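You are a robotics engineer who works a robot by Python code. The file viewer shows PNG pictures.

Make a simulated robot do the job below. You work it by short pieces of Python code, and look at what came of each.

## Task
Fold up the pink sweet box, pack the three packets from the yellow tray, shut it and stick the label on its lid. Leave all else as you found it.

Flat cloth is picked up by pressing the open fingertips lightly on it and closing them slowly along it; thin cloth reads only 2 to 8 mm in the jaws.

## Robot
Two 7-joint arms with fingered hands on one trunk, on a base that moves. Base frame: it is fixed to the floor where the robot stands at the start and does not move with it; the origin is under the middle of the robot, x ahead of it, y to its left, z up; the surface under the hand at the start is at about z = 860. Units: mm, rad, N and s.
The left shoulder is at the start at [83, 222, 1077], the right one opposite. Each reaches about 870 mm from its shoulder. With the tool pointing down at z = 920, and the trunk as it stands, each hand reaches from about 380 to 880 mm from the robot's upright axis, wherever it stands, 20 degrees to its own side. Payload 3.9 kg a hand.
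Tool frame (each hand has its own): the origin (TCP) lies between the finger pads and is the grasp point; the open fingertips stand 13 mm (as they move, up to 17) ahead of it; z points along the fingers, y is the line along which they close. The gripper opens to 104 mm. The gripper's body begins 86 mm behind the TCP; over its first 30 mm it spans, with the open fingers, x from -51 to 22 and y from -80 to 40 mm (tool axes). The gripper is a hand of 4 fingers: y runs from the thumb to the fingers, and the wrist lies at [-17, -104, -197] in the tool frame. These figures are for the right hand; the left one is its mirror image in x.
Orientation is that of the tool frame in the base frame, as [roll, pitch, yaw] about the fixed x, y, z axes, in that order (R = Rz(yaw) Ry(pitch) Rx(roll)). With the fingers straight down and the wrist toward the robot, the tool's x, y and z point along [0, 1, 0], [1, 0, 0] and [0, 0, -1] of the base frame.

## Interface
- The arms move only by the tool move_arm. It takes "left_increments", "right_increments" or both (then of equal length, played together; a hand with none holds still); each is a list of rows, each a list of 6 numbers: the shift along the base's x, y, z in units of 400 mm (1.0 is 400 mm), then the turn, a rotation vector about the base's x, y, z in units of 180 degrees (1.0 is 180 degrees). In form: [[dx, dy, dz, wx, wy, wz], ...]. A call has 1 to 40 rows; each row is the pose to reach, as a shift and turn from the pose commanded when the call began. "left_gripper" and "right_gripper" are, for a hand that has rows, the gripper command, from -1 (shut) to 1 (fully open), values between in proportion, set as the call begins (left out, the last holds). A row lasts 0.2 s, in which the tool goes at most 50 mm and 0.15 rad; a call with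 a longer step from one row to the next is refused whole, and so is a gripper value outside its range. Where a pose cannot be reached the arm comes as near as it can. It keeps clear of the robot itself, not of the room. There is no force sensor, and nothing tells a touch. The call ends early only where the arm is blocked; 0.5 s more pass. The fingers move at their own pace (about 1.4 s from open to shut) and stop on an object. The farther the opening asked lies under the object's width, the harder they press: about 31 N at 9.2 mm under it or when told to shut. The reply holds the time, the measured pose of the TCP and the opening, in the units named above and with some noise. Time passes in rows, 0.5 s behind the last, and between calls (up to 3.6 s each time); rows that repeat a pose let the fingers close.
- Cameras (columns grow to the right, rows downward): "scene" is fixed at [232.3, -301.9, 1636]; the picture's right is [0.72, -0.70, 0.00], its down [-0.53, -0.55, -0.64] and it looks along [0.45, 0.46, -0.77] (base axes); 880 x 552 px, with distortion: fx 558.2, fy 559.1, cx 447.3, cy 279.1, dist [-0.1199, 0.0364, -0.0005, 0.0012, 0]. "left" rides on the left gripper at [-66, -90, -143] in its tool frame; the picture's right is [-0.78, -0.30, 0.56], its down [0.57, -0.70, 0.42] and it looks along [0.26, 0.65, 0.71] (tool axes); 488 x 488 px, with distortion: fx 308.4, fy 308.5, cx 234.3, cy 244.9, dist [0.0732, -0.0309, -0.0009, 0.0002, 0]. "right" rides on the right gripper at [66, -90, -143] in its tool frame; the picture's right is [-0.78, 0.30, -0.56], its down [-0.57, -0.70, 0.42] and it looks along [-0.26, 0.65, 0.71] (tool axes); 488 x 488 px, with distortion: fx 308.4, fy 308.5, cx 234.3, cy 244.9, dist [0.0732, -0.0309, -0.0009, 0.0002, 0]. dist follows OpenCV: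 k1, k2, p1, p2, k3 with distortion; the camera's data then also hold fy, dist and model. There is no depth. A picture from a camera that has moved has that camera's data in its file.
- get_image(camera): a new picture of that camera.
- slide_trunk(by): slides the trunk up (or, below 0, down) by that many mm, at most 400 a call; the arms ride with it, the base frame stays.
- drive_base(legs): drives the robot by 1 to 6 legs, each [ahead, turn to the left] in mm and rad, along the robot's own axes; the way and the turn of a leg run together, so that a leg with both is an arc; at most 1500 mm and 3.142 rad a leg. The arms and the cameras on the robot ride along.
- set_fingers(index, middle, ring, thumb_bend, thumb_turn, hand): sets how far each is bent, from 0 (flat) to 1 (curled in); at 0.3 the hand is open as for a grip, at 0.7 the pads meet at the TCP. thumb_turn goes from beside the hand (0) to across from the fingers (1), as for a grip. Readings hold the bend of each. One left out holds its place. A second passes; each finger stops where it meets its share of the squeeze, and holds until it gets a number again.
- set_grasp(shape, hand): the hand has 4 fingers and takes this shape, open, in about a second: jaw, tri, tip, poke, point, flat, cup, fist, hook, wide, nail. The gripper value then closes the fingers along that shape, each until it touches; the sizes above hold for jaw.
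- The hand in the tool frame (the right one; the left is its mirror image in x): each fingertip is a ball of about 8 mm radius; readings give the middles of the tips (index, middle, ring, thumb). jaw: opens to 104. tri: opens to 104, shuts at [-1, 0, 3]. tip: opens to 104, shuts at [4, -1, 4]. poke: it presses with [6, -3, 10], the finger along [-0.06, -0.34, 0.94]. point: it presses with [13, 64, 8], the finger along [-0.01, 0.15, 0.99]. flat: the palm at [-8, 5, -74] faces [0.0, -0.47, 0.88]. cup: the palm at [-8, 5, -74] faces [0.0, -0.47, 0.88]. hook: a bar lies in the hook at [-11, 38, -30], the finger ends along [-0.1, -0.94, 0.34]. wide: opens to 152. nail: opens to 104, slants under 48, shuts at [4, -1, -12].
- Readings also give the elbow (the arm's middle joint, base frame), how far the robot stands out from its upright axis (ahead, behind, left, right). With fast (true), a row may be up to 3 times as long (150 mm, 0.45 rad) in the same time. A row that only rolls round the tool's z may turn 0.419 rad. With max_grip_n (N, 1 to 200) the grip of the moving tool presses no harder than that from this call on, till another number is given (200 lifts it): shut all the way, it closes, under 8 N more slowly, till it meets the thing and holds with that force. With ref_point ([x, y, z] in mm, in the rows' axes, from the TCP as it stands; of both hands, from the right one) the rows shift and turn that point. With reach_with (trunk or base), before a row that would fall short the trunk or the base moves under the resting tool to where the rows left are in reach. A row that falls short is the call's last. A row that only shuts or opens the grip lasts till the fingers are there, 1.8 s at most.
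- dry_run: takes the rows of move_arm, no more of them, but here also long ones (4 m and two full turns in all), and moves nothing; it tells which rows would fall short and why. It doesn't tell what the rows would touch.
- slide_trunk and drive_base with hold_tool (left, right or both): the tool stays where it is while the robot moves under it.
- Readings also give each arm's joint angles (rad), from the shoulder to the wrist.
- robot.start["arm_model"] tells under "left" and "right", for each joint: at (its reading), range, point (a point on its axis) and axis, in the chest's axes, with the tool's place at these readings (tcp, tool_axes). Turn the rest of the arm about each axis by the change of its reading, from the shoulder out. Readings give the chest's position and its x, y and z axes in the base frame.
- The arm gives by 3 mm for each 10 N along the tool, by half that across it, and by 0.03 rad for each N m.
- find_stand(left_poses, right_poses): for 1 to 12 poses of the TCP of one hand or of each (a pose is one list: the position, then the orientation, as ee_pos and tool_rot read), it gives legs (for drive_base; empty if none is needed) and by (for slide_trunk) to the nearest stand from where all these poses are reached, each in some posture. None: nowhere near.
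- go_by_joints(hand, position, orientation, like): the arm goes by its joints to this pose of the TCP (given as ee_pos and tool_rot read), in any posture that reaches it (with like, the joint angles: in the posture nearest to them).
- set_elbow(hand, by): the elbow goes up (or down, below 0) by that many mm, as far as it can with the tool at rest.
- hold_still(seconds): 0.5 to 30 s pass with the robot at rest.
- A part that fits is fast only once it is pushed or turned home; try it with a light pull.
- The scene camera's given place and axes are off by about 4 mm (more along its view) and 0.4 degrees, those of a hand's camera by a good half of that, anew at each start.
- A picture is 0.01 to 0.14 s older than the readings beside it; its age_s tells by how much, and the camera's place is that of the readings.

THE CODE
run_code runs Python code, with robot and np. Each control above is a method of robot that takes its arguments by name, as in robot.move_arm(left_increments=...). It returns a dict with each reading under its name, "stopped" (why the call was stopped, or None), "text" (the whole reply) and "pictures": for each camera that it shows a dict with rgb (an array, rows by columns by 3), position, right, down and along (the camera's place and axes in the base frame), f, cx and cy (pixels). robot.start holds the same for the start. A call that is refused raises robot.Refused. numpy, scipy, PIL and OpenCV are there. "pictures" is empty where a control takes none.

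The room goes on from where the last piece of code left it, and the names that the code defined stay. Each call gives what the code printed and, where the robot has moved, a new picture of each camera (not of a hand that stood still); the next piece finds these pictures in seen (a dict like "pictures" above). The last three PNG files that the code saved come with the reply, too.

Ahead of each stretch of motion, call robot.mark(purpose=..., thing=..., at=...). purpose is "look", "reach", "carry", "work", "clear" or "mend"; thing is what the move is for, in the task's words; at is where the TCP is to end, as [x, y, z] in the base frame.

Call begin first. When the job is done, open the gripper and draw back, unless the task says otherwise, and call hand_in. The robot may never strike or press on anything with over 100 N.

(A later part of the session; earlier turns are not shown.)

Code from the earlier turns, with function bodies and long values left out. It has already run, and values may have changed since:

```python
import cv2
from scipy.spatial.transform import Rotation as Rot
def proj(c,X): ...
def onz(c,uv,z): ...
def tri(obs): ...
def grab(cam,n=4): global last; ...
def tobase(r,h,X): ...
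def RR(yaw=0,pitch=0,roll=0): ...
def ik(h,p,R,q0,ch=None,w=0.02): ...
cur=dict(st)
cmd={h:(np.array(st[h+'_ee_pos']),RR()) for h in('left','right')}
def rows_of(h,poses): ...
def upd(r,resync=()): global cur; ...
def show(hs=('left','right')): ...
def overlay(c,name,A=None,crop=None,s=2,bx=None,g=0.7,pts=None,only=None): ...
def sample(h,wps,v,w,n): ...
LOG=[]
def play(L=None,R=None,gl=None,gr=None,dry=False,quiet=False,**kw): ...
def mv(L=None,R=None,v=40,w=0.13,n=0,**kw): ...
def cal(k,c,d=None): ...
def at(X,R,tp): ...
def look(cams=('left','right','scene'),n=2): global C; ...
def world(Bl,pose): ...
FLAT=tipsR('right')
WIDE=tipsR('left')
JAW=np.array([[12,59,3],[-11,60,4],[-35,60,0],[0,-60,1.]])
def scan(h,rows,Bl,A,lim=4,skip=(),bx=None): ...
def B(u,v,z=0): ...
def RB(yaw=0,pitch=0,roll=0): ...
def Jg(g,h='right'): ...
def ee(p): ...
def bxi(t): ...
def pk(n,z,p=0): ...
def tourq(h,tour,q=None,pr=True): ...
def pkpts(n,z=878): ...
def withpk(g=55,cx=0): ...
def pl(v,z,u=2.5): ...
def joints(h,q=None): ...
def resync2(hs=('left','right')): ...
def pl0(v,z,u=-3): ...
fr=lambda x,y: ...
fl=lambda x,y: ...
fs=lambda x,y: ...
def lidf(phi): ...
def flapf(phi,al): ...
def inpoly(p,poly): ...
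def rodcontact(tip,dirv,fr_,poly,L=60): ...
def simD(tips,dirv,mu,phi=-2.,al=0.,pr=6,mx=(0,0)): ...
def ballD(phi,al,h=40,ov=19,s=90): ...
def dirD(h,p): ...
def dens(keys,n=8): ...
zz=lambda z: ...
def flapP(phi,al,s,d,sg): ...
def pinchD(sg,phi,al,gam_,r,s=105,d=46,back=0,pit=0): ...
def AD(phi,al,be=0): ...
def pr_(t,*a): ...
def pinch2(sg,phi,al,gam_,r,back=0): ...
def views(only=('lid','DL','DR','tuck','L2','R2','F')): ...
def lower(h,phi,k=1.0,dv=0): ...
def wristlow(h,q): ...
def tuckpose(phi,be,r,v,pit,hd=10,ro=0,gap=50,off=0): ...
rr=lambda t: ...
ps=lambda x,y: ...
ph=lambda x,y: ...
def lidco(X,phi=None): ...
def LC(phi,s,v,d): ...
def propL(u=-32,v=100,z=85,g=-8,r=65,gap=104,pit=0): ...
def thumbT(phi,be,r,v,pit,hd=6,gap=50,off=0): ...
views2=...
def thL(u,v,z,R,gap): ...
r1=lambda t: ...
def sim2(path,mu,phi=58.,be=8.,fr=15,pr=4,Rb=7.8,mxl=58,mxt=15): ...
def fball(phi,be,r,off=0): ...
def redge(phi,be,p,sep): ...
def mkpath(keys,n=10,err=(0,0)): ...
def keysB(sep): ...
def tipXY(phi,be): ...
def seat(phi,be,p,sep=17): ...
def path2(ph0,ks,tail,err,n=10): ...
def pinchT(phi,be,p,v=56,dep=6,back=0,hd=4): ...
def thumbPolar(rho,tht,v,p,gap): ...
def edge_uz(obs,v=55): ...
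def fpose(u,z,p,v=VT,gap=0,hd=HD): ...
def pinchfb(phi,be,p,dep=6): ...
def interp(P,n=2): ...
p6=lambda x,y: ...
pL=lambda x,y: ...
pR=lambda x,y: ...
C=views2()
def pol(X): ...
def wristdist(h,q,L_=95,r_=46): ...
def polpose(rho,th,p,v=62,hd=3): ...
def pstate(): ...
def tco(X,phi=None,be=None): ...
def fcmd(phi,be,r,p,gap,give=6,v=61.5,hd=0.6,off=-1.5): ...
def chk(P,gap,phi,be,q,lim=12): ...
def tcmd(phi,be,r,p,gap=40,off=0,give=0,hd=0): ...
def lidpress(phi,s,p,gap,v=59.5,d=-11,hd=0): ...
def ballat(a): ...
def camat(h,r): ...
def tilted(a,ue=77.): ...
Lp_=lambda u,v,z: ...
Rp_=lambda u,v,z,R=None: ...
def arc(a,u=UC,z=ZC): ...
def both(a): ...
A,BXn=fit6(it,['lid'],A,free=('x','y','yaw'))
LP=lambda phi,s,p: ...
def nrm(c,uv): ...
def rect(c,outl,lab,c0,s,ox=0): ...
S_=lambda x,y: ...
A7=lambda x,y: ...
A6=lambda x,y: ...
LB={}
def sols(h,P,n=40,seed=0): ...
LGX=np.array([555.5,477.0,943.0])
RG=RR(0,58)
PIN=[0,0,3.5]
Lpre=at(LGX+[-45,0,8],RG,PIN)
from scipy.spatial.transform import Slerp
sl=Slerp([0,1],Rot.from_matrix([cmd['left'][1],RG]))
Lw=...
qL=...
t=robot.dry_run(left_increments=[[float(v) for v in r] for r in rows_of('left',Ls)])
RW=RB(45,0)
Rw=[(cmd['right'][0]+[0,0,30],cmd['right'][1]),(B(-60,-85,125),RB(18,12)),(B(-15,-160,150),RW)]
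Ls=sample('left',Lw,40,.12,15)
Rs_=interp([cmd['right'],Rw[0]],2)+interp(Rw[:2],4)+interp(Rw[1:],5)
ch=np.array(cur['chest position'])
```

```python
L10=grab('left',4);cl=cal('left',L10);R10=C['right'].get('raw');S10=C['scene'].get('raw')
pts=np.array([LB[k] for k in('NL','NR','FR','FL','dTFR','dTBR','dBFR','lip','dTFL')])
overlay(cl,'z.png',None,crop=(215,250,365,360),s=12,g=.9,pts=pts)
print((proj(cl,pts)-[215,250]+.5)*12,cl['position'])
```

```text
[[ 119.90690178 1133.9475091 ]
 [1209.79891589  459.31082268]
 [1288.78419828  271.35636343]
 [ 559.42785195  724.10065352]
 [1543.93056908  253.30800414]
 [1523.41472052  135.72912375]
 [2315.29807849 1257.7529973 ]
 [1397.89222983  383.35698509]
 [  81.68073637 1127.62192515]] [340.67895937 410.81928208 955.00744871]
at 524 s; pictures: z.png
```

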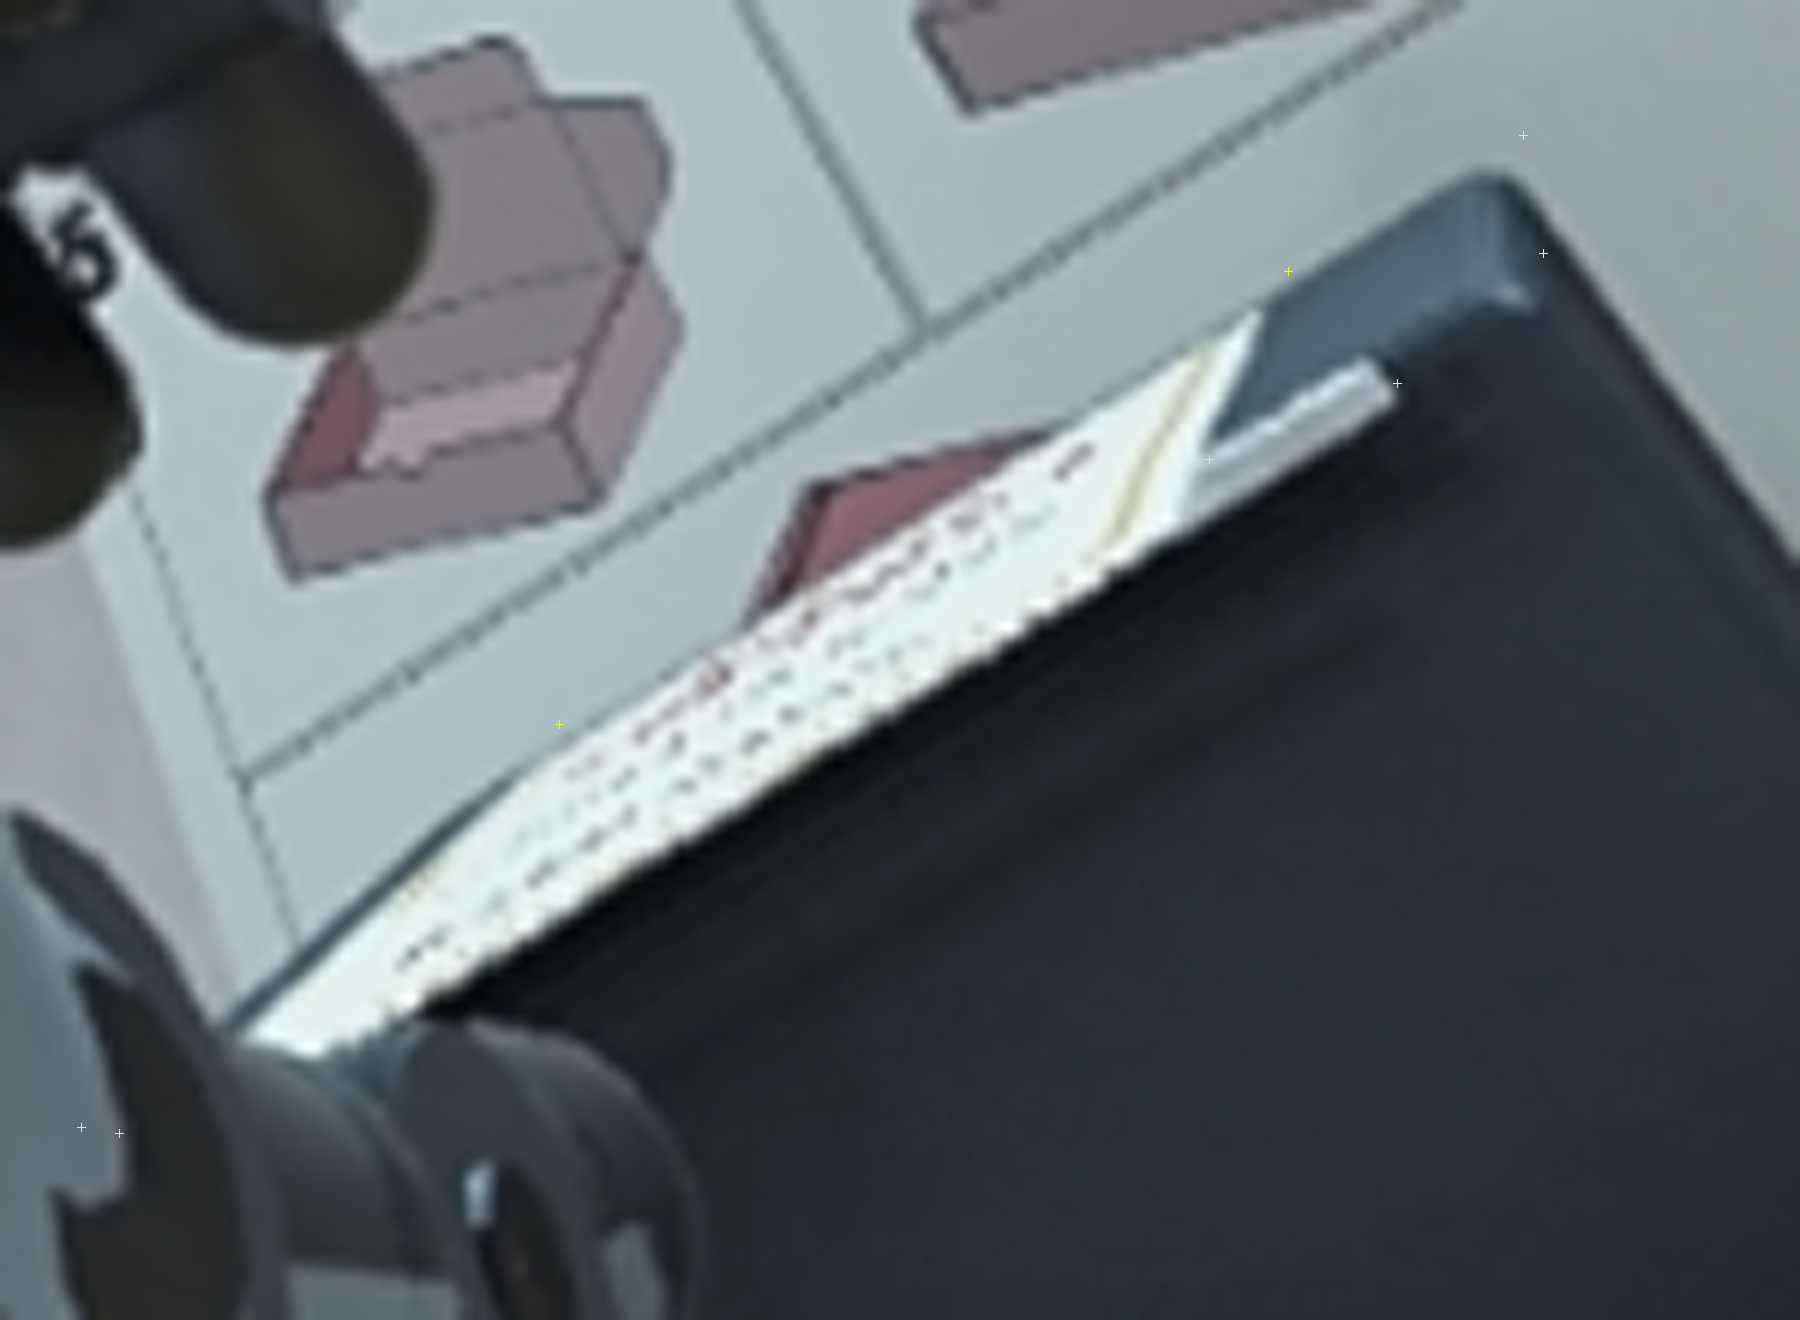

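```python
look(n=4)
from PIL import Image
def draw_pts(c,pts,s=2,crop=None,lines=None):
    im=c['rgb']
    x0,y0,x1,y1=crop if crop else (0,0,im.shape[1],im.shape[0])
    im=cv2.resize(im[y0:y1,x0:x1],None,fx=s,fy=s,interpolation=cv2.INTER_CUBIC).copy()
    for p in pts:
        uv=(proj(c,p)[0]-[x0,y0]+0.5)*s-0.5
        cv2.circle(im,tuple(int(round(v)) for v in uv),3,(255,0,0),-1)
    if lines:
        for L_ in lines:
            uv=((proj(c,L_)-[x0,y0]+0.5)*s-0.5).round().astype(np.int32)
            cv2.polylines(im,[uv],False,(0,200,0),1)
    return im
Lc=[LB[k]-[0,0,4] for k in('NL','NR','FR','FL')]
Image.fromarray(draw_pts(C['left'],Lc,s=3)).save('a.png')
Image.fromarray(draw_pts(C['scene'],Lc,s=2)).save('s.png')
print(proj(C['scene'],Lc),proj(C['left'],Lc))
show()
```

```text
[[268.5078823  190.19443837]
 [290.30586231 209.77056313]
 [338.89591327 180.69014133]
 [316.33774312 163.22754052]] [[227.53200843 348.99251805]
 [319.04888266 293.04756827]
 [324.32988301 275.48451058]
 [263.24638579 313.09855513]]
t 524.0 stopped None chest [-139.3, -0.6, 1139.5]
left [506.4, 475.8, 955.3] err [-1.1 -1.2  2.4] [ 0.001 -0.004  0.003] gap 36.6 jaw q [0.99, 1.71, -1.56, 1.86, 2.11, 0.78, -0.39]
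    tips [[-9.5, 25.8, 3.5], [11.0, 26.2, 3.9], [31.8, 26.1, 1.0], [-0.2, -26.9, 2.4]] bend [0.56, 0.56, 0.56, 0.56, 1.0]
    base [[523.0, 466.3, 975.4], [523.5, 486.8, 975.5], [520.9, 507.6, 977.0], [494.3, 475.6, 931.2]]
right [524.9, -196.7, 1013.3] err [-0.6 -1.8  0.9] [-0.005 -0.    -0.004] gap 68.6 jaw q [1.18, 1.15, -0.91, 1.64, 1.59, -1.1, -0.04]
    tips [[11.0, 42.6, 3.2], [-11.8, 41.6, 3.8], [-33.2, 43.7, 0.4], [-0.6, -42.5, 3.1]] bend [0.43, 0.43, 0.43, 0.44, 0.99]
    base [[548.5, -159.6, 1009.9], [563.3, -176.9, 1009.4], [579.5, -191.1, 1012.9], [494.3, -226.2, 1010.4]]
at 524 s; pictures: a.png, s.png
```

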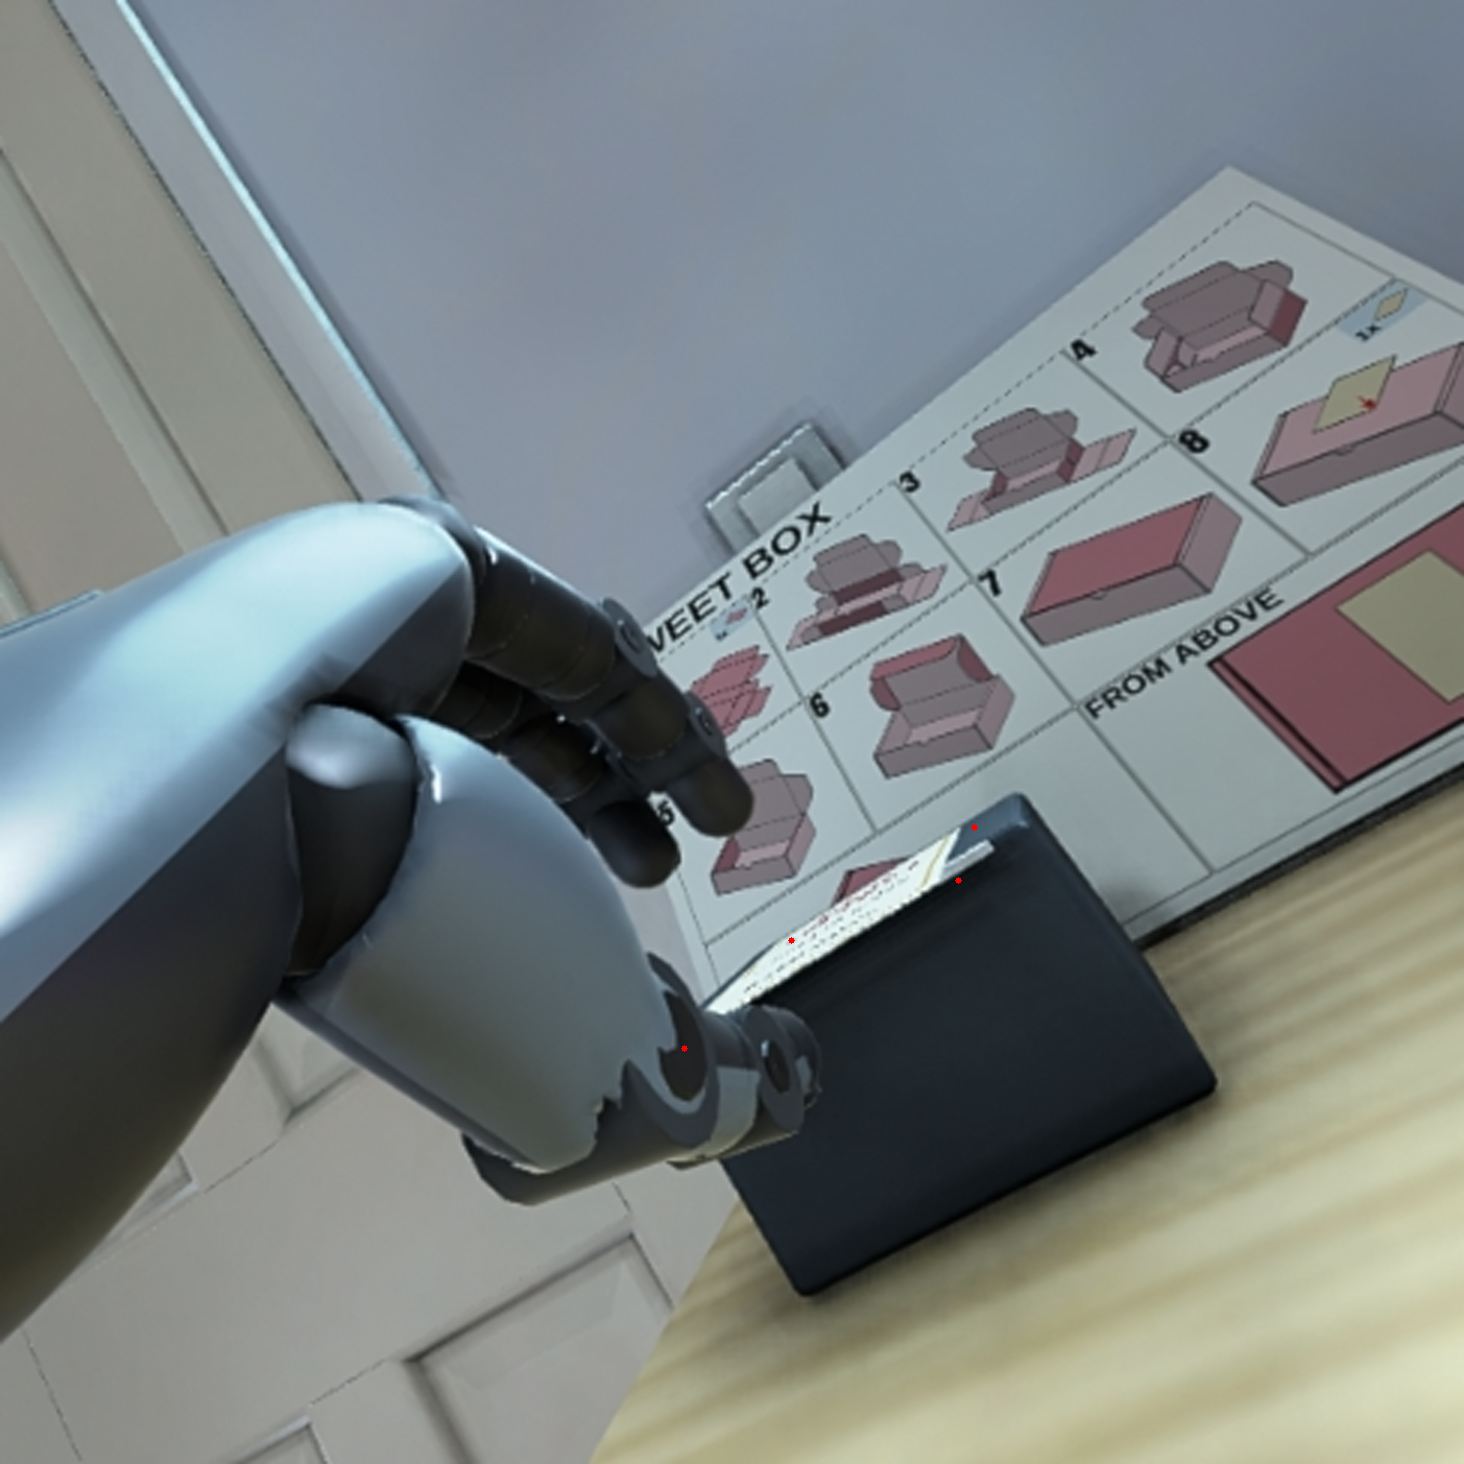

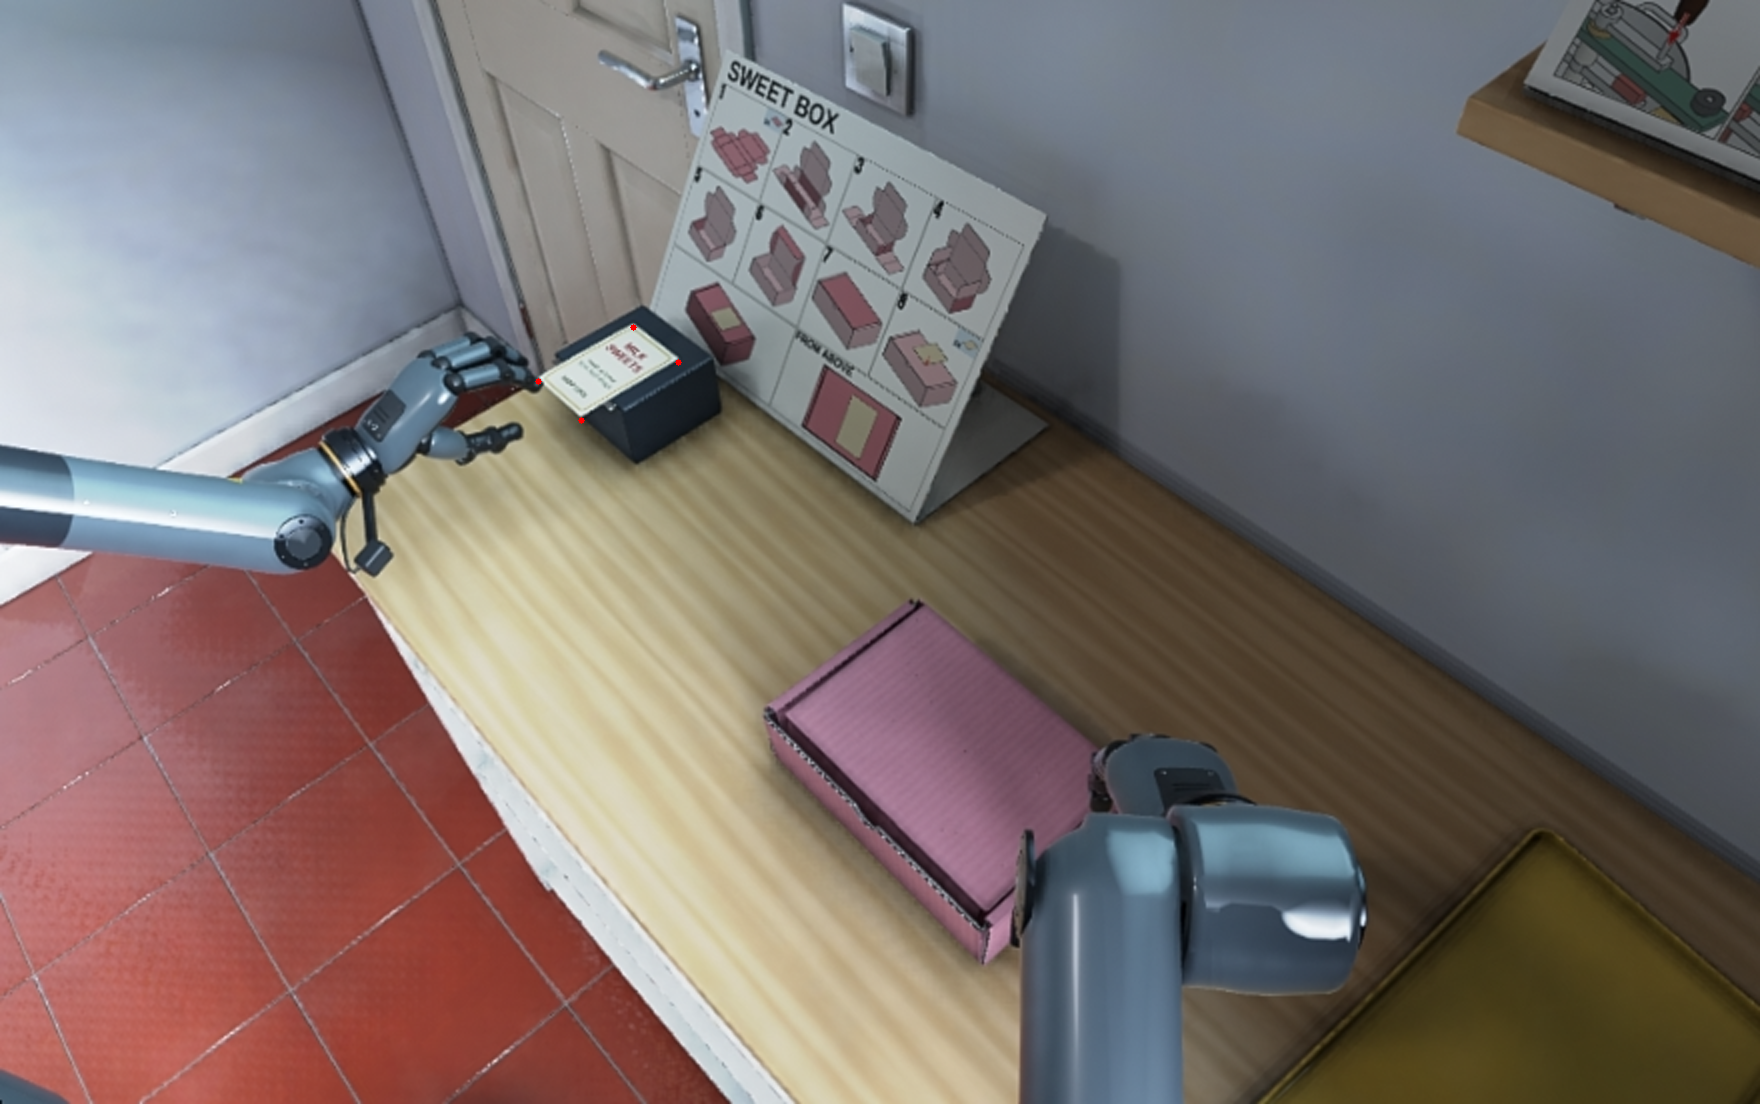

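```python
a=draw_pts(C['left'],Lc,s=10,crop=(225,255,345,345)); b=draw_pts(C['scene'],Lc,s=10,crop=(255,145,365,235))
Image.fromarray(a).save('a.png'); Image.fromarray(b).save('s.png')
print(C['left']['position'])
```

```text
[340.67895937 410.81928208 955.00744871]
at 524 s; pictures: a.png, s.png
```

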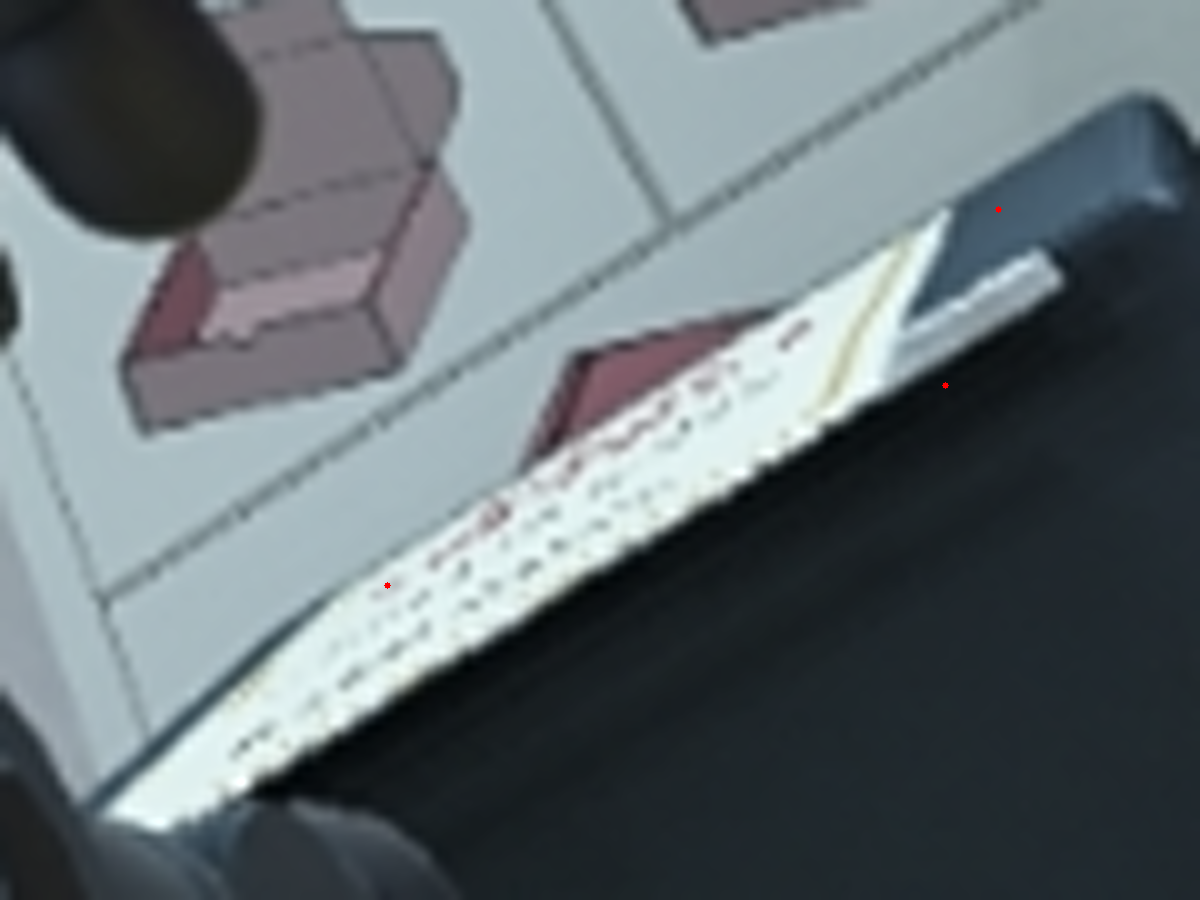

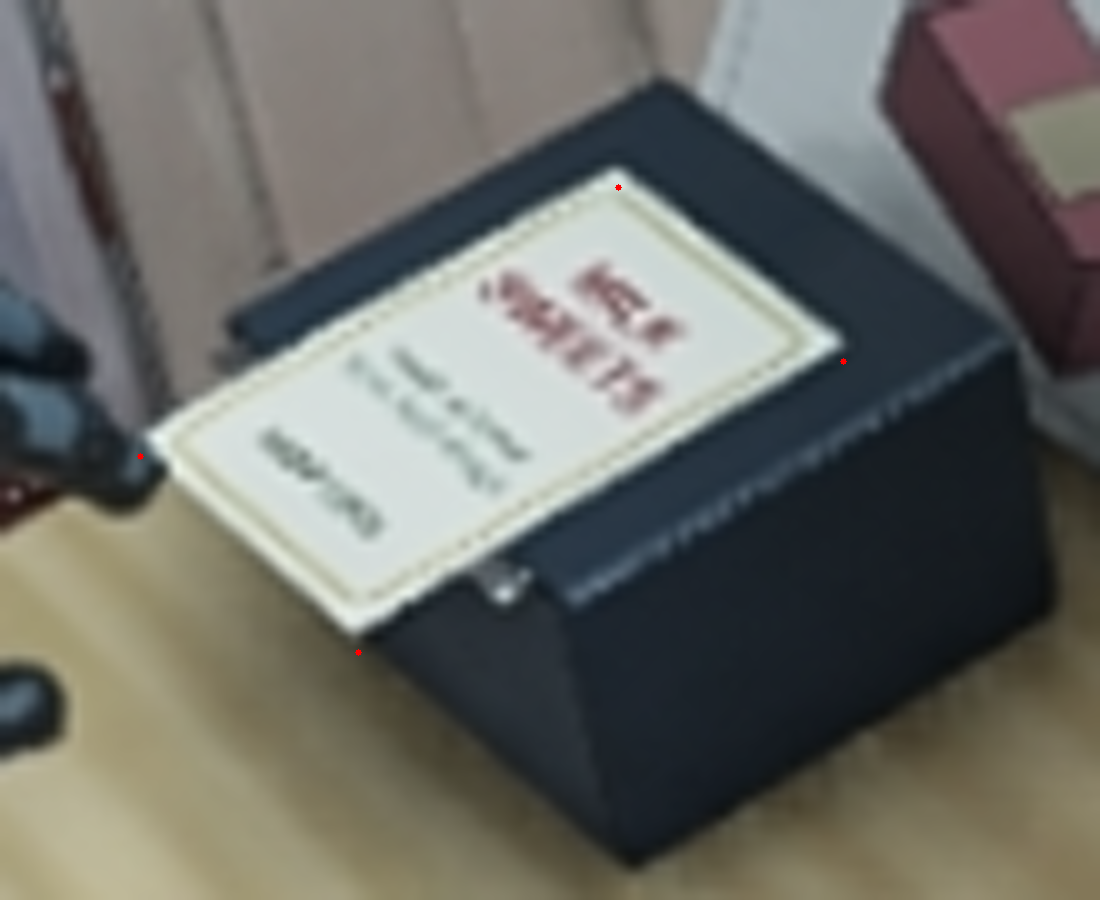

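```python
pl=lambda x,y:((x+.5)/10-.5+225,(y+.5)/10-.5+255); psn=lambda x,y:((x+.5)/10-.5+255,(y+.5)/10-.5+145)
print('NR',tri([(C['left'],pl(882,392)),(C['scene'],psn(357,637))]))
print('FR',tri([(C['left'],pl(947,208)),(C['scene'],psn(845,343))]))
print('FL',tri([(C['left'],pl(325,603)),(C['scene'],psn(618,167))]))
print('lip',tri([(C['left'],pl(1062,280)),(C['scene'],psn(503,602))]))
print('dTFR',tri([(C['left'],pl(1175,203)),(C['scene'],psn(574,603))]))
for k,p in dict(NR=(357,637),FR=(845,343),FL=(618,167),NL=(143,437)).items(): print(k,onz(C['scene'],psn(*p),936)[0].round(1))
print(RG,PIN,LGX)
```

```text
NR (array([549.26455736, 442.52788863, 935.74311799]), [0.7, 0.7])
FR (array([664.09006654, 443.98373325, 936.9999113 ]), [1.0, 1.0])
FL (array([664.52944423, 522.05176349, 936.92906858]), [1.6, 1.6])
lip (array([574.92167051, 431.70717455, 933.95535601]), [0.1, 0.1])
dTFR (array([584.57551697, 422.55665722, 933.45081158]), [0.0, 0.0])
NR [549.  441.3 936. ]
FR [664.3 443.7 936. ]
FL [664.7 520.7 936. ]
NL [550.9 519.  936. ]
[[ 0.          0.52991926  0.8480481 ]
 [ 1.          0.          0.        ]
 [ 0.          0.8480481  -0.52991926]] [0, 0, 3.5] [555.5 477.  943. ]
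at 524 s; pictures: none, as the robot has not moved
```

```python
LGX=np.array([558.0,480.0,939.5])
PL=at(LGX,RG,PIN)
robot.mark(purpose='reach',thing='label',at=[float(v) for v in PL[0]])
p0=cmd['left'][0]
mid=(p0*0.45+PL[0]*0.55+[0,0,-2.5],RG)
mv(L=[mid,PL],n=4)
look(n=3)
Lc=[np.array(p,float) for p in([550.5,519,936],[549.2,442,936],[664,443.8,936.5],[664.5,521,936.5])]
tips=tobase(cur,'left',cur['left_fingertips'])
a=draw_pts(C['left'],Lc+list(tips),s=6,crop=(180,200,400,400)); b=draw_pts(C['scene'],Lc+list(tips),s=8,crop=(220,135,370,245))
Image.fromarray(a).save('a.png'); Image.fromarray(b).save('s.png')
```

```text
t 525.3 stopped None chest [-139.2, -0.1, 1139.5]
left [555.5, 477.1, 942.7] err [ 0.5 -2.9  1.3] [-0.001 -0.005  0.   ] gap 36.6 jaw q [1.0, 1.55, -1.53, 1.66, 2.1, 0.73, -0.37]
    tips [[-9.5, 25.8, 3.5], [11.0, 26.2, 3.9], [31.8, 26.1, 1.0], [-0.2, -26.9, 2.4]] bend [0.56, 0.56, 0.56, 0.56, 1.0]
    base [[572.0, 467.6, 962.8], [572.6, 488.1, 962.9], [570.1, 508.9, 964.3], [543.4, 476.9, 918.6]]
at 525 s; pictures: scene, left, a.png, s.png
```

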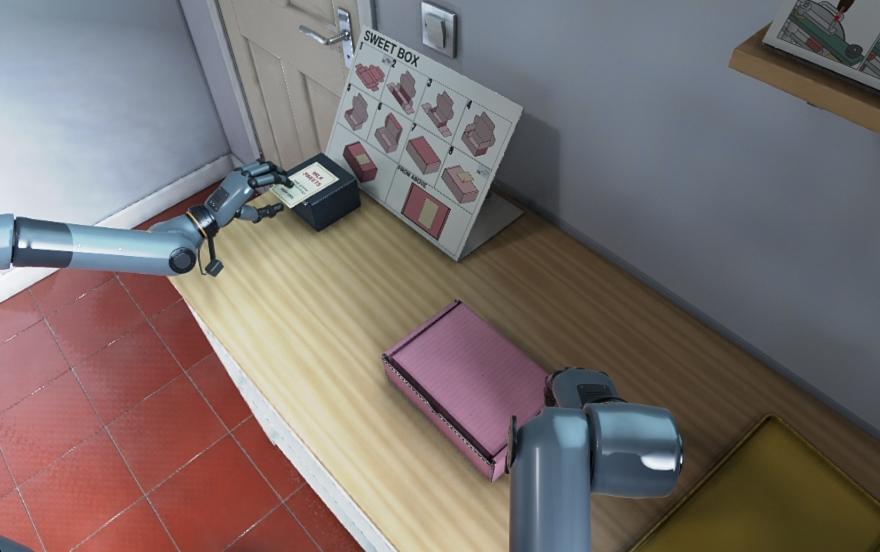

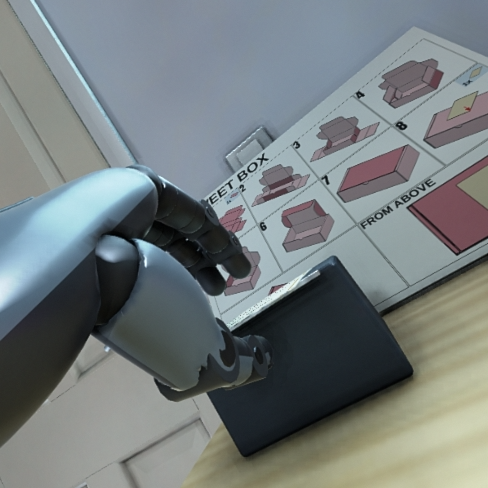

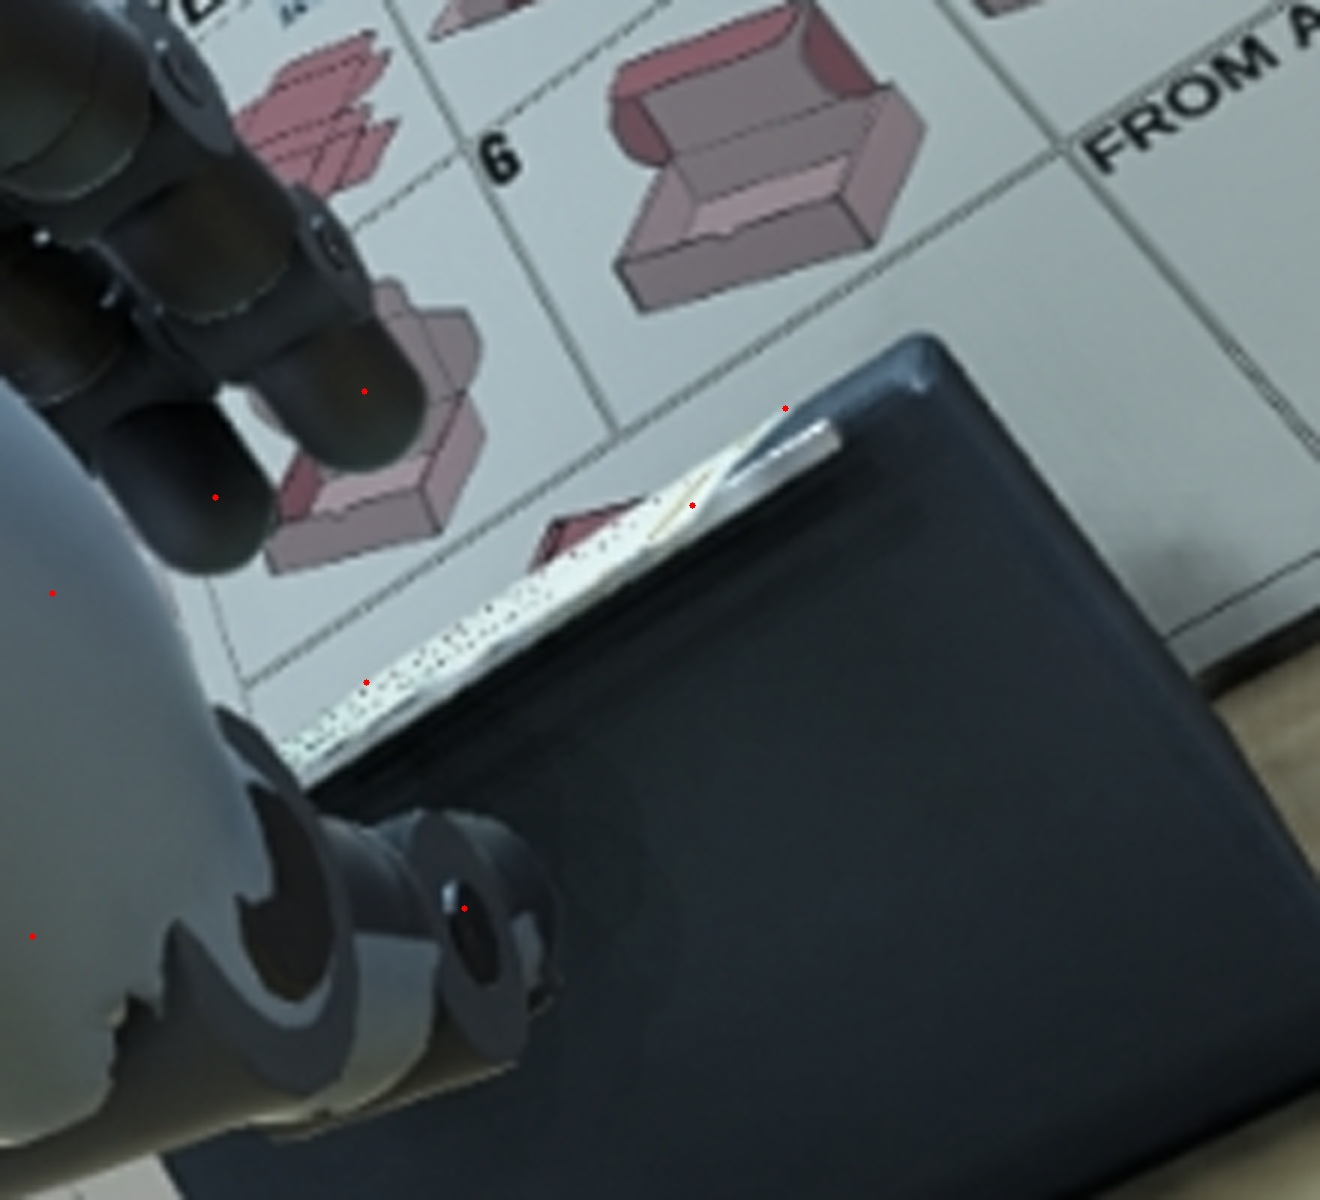

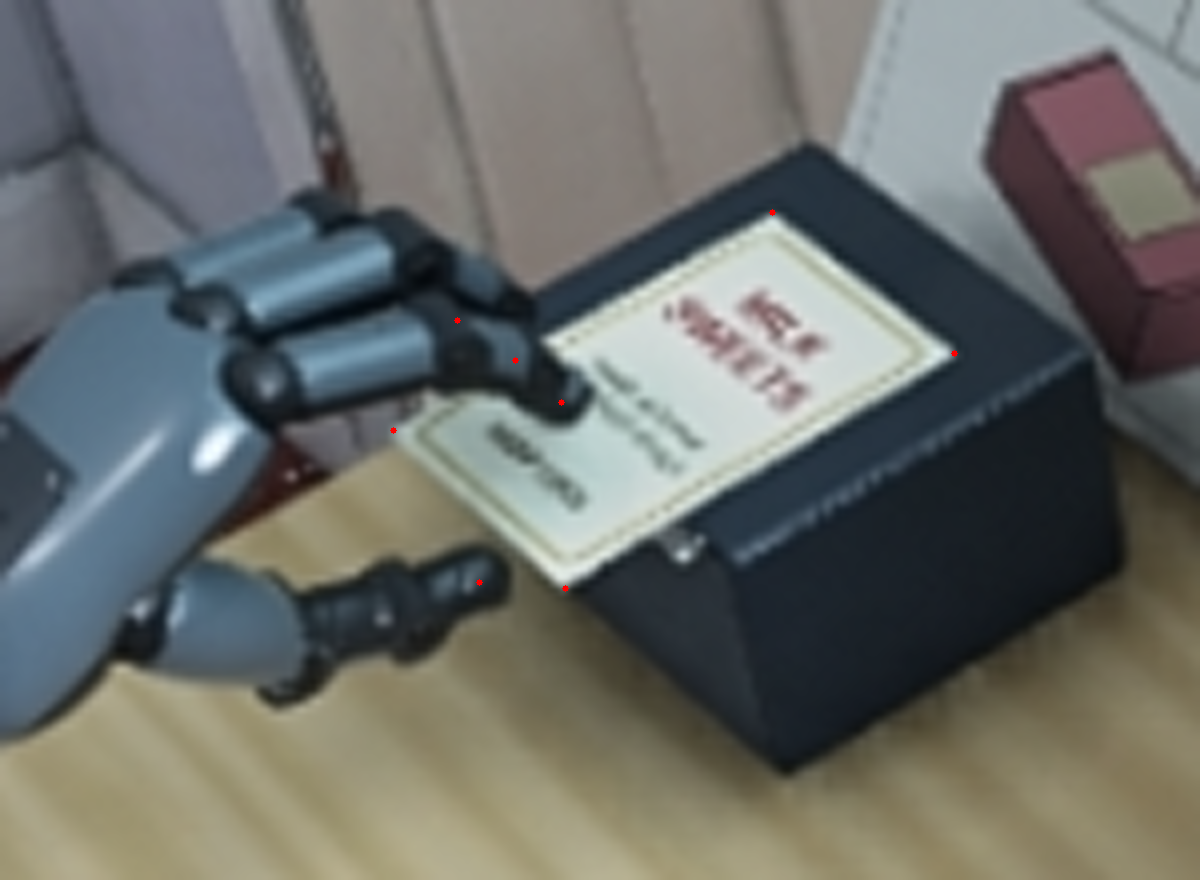

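```python
LGX=np.array([561.0,481.5,938.8]); PL=at(LGX,RG,PIN)
robot.mark(purpose='reach',thing='label',at=[float(v) for v in PL[0]])
play(L=[PL]*3,gl=0,max_grip_n=12)
look(n=3)
tips=tobase(cur,'left',cur['left_fingertips'])
a=draw_pts(C['left'],Lc+list(tips),s=6,crop=(180,200,400,400)); b=draw_pts(C['scene'],Lc+list(tips),s=8,crop=(220,135,370,245))
Image.fromarray(a).save('a.png'); Image.fromarray(b).save('s.png')
```

```text
t 526.4 stopped None chest [-138.8, -0.1, 1139.5]
left [558.2, 479.3, 940.2] err [ 0.2 -2.2 -0.5] [-0.001 -0.005  0.   ] gap 17.2 jaw q [1.0, 1.54, -1.53, 1.64, 2.1, 0.73, -0.36]
    tips [[-7.4, 15.8, 3.8], [11.2, 12.7, 3.8], [29.7, 10.1, -0.2], [-0.2, -17.8, 2.6]] bend [0.64, 0.66, 0.69, 0.62, 1.0]
    base [[569.7, 471.9, 951.7], [568.1, 490.5, 949.0], [563.3, 509.0, 948.9], [551.1, 479.1, 923.7]]
at 527 s; pictures: scene, left, a.png, s.png
```

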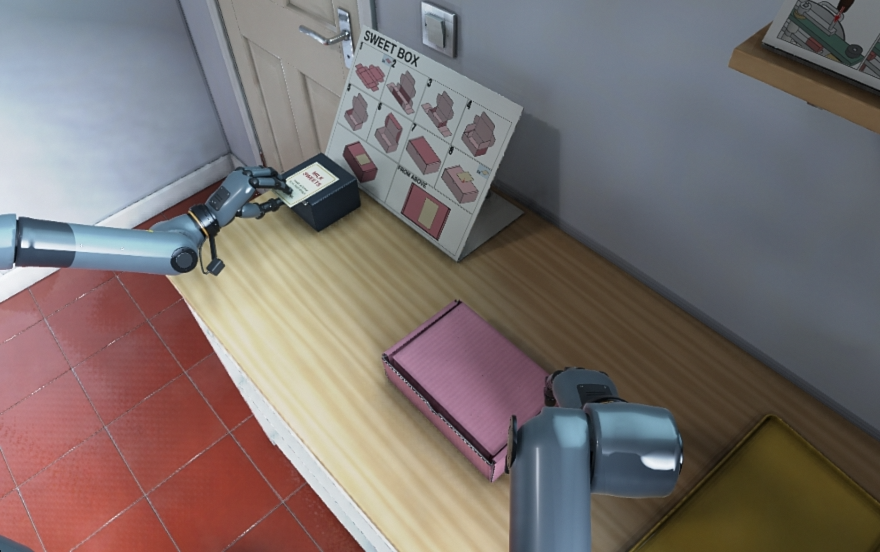

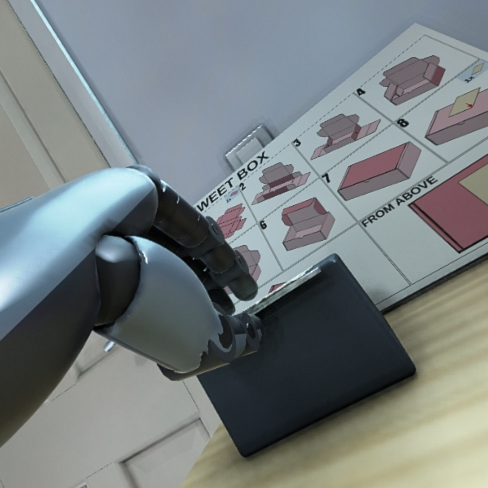

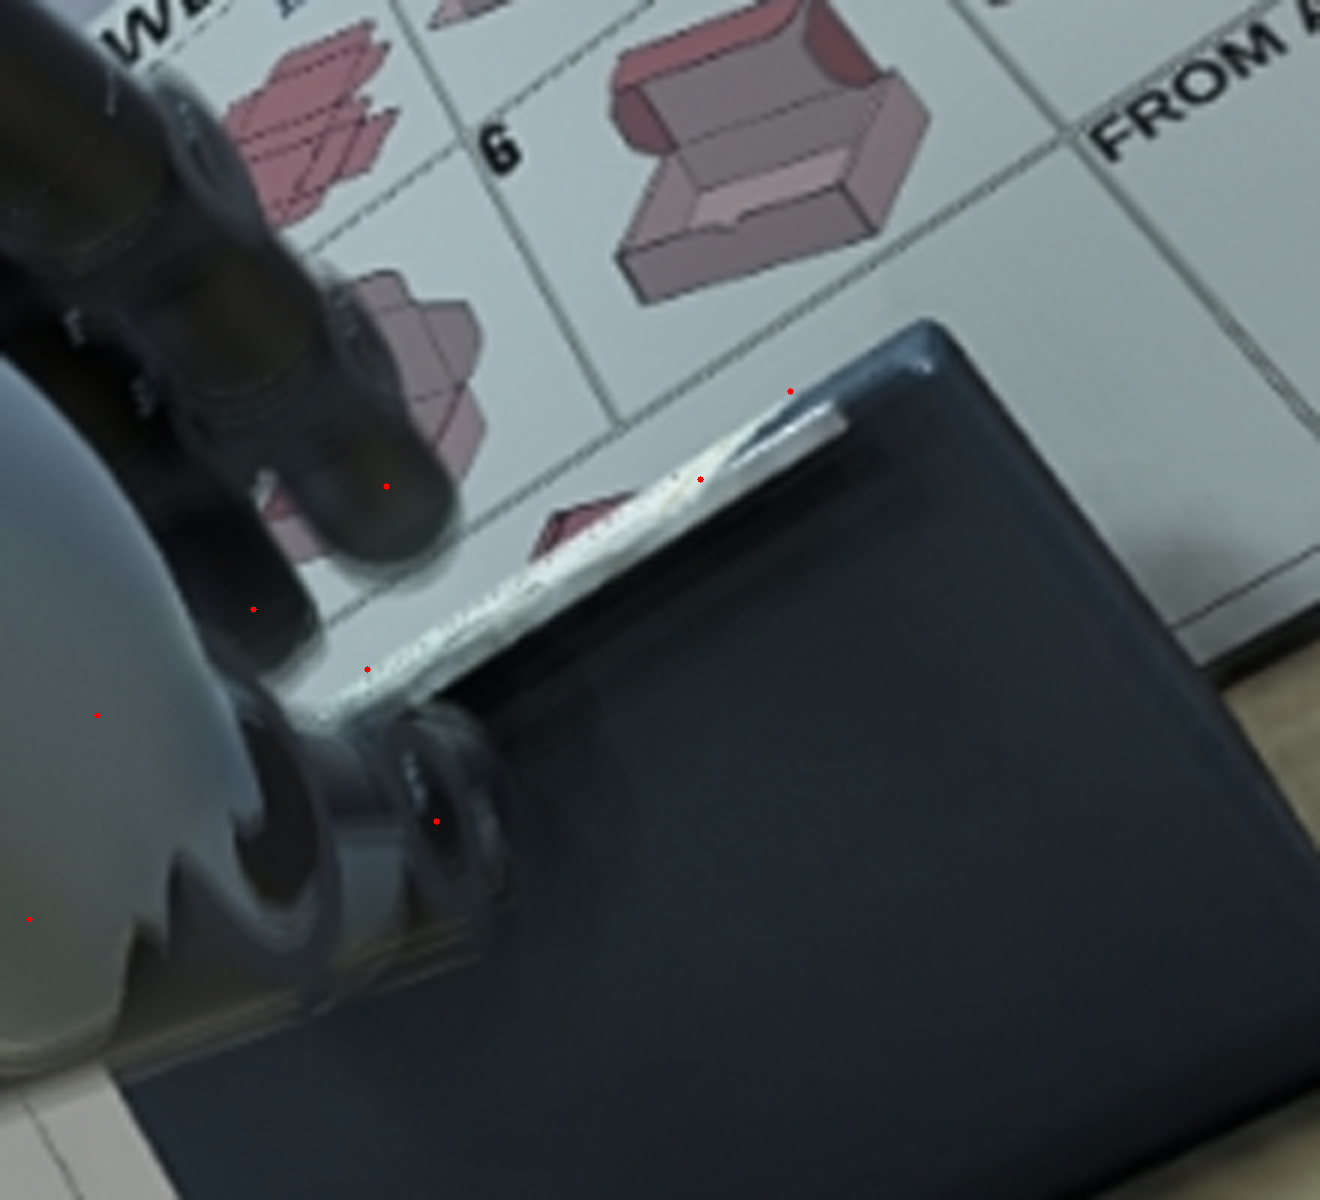

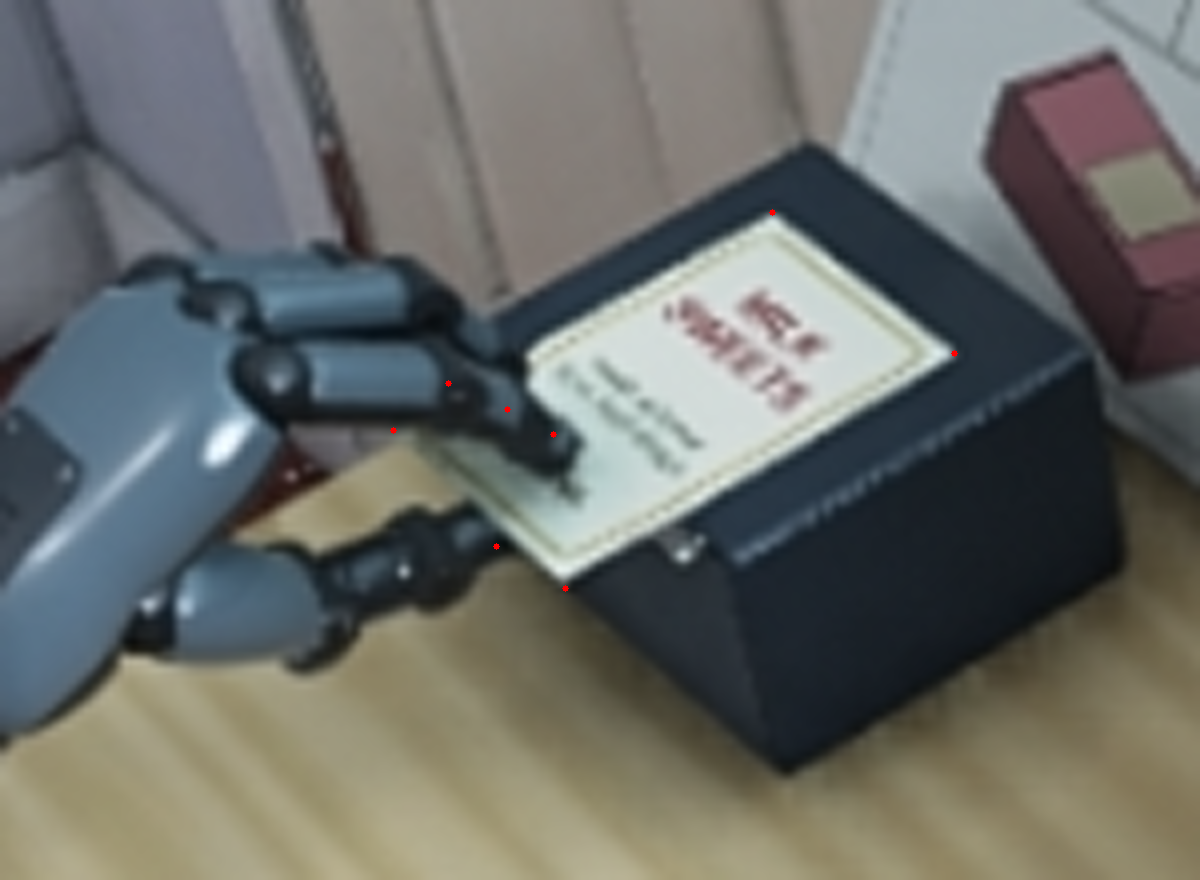

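```python
look(n=3); upd(last); show(['left'])
tips=tobase(cur,'left',cur['left_fingertips'])
a=draw_pts(C['left'],Lc+list(tips),s=6,crop=(180,200,400,400)); b=draw_pts(C['scene'],Lc+list(tips),s=8,crop=(220,135,370,245))
Image.fromarray(a).save('a.png'); Image.fromarray(b).save('s.png')
```

```text
Traceback (most recent call last):
  File "code472", line 1, in <module>
    look(n=3); upd(last); show(['left'])
                          ~~~~^^^^^^^^^^
  File "code9", line 10, in show
    print('t',r['t'],'stopped',r['stopped'],'chest',r['chest position'])
              ~^^^^^
KeyError: 't'
at 527 s; pictures: none, as the robot has not moved
```

```python
print(last.keys()); print(last['text'])
cur=LOG[-1]
tips=tobase(cur,'left',cur['left_fingertips'])
a=draw_pts(C['left'],Lc+list(tips),s=6,crop=(180,200,400,400)); b=draw_pts(C['scene'],Lc+list(tips),s=8,crop=(220,135,370,245))
Image.fromarray(a).save('a.png'); Image.fromarray(b).save('s.png')
```

```text
dict_keys(['stopped', 'text', 'taken', 'pictures'])
taken
at 527 s; pictures: a.png, s.png
```

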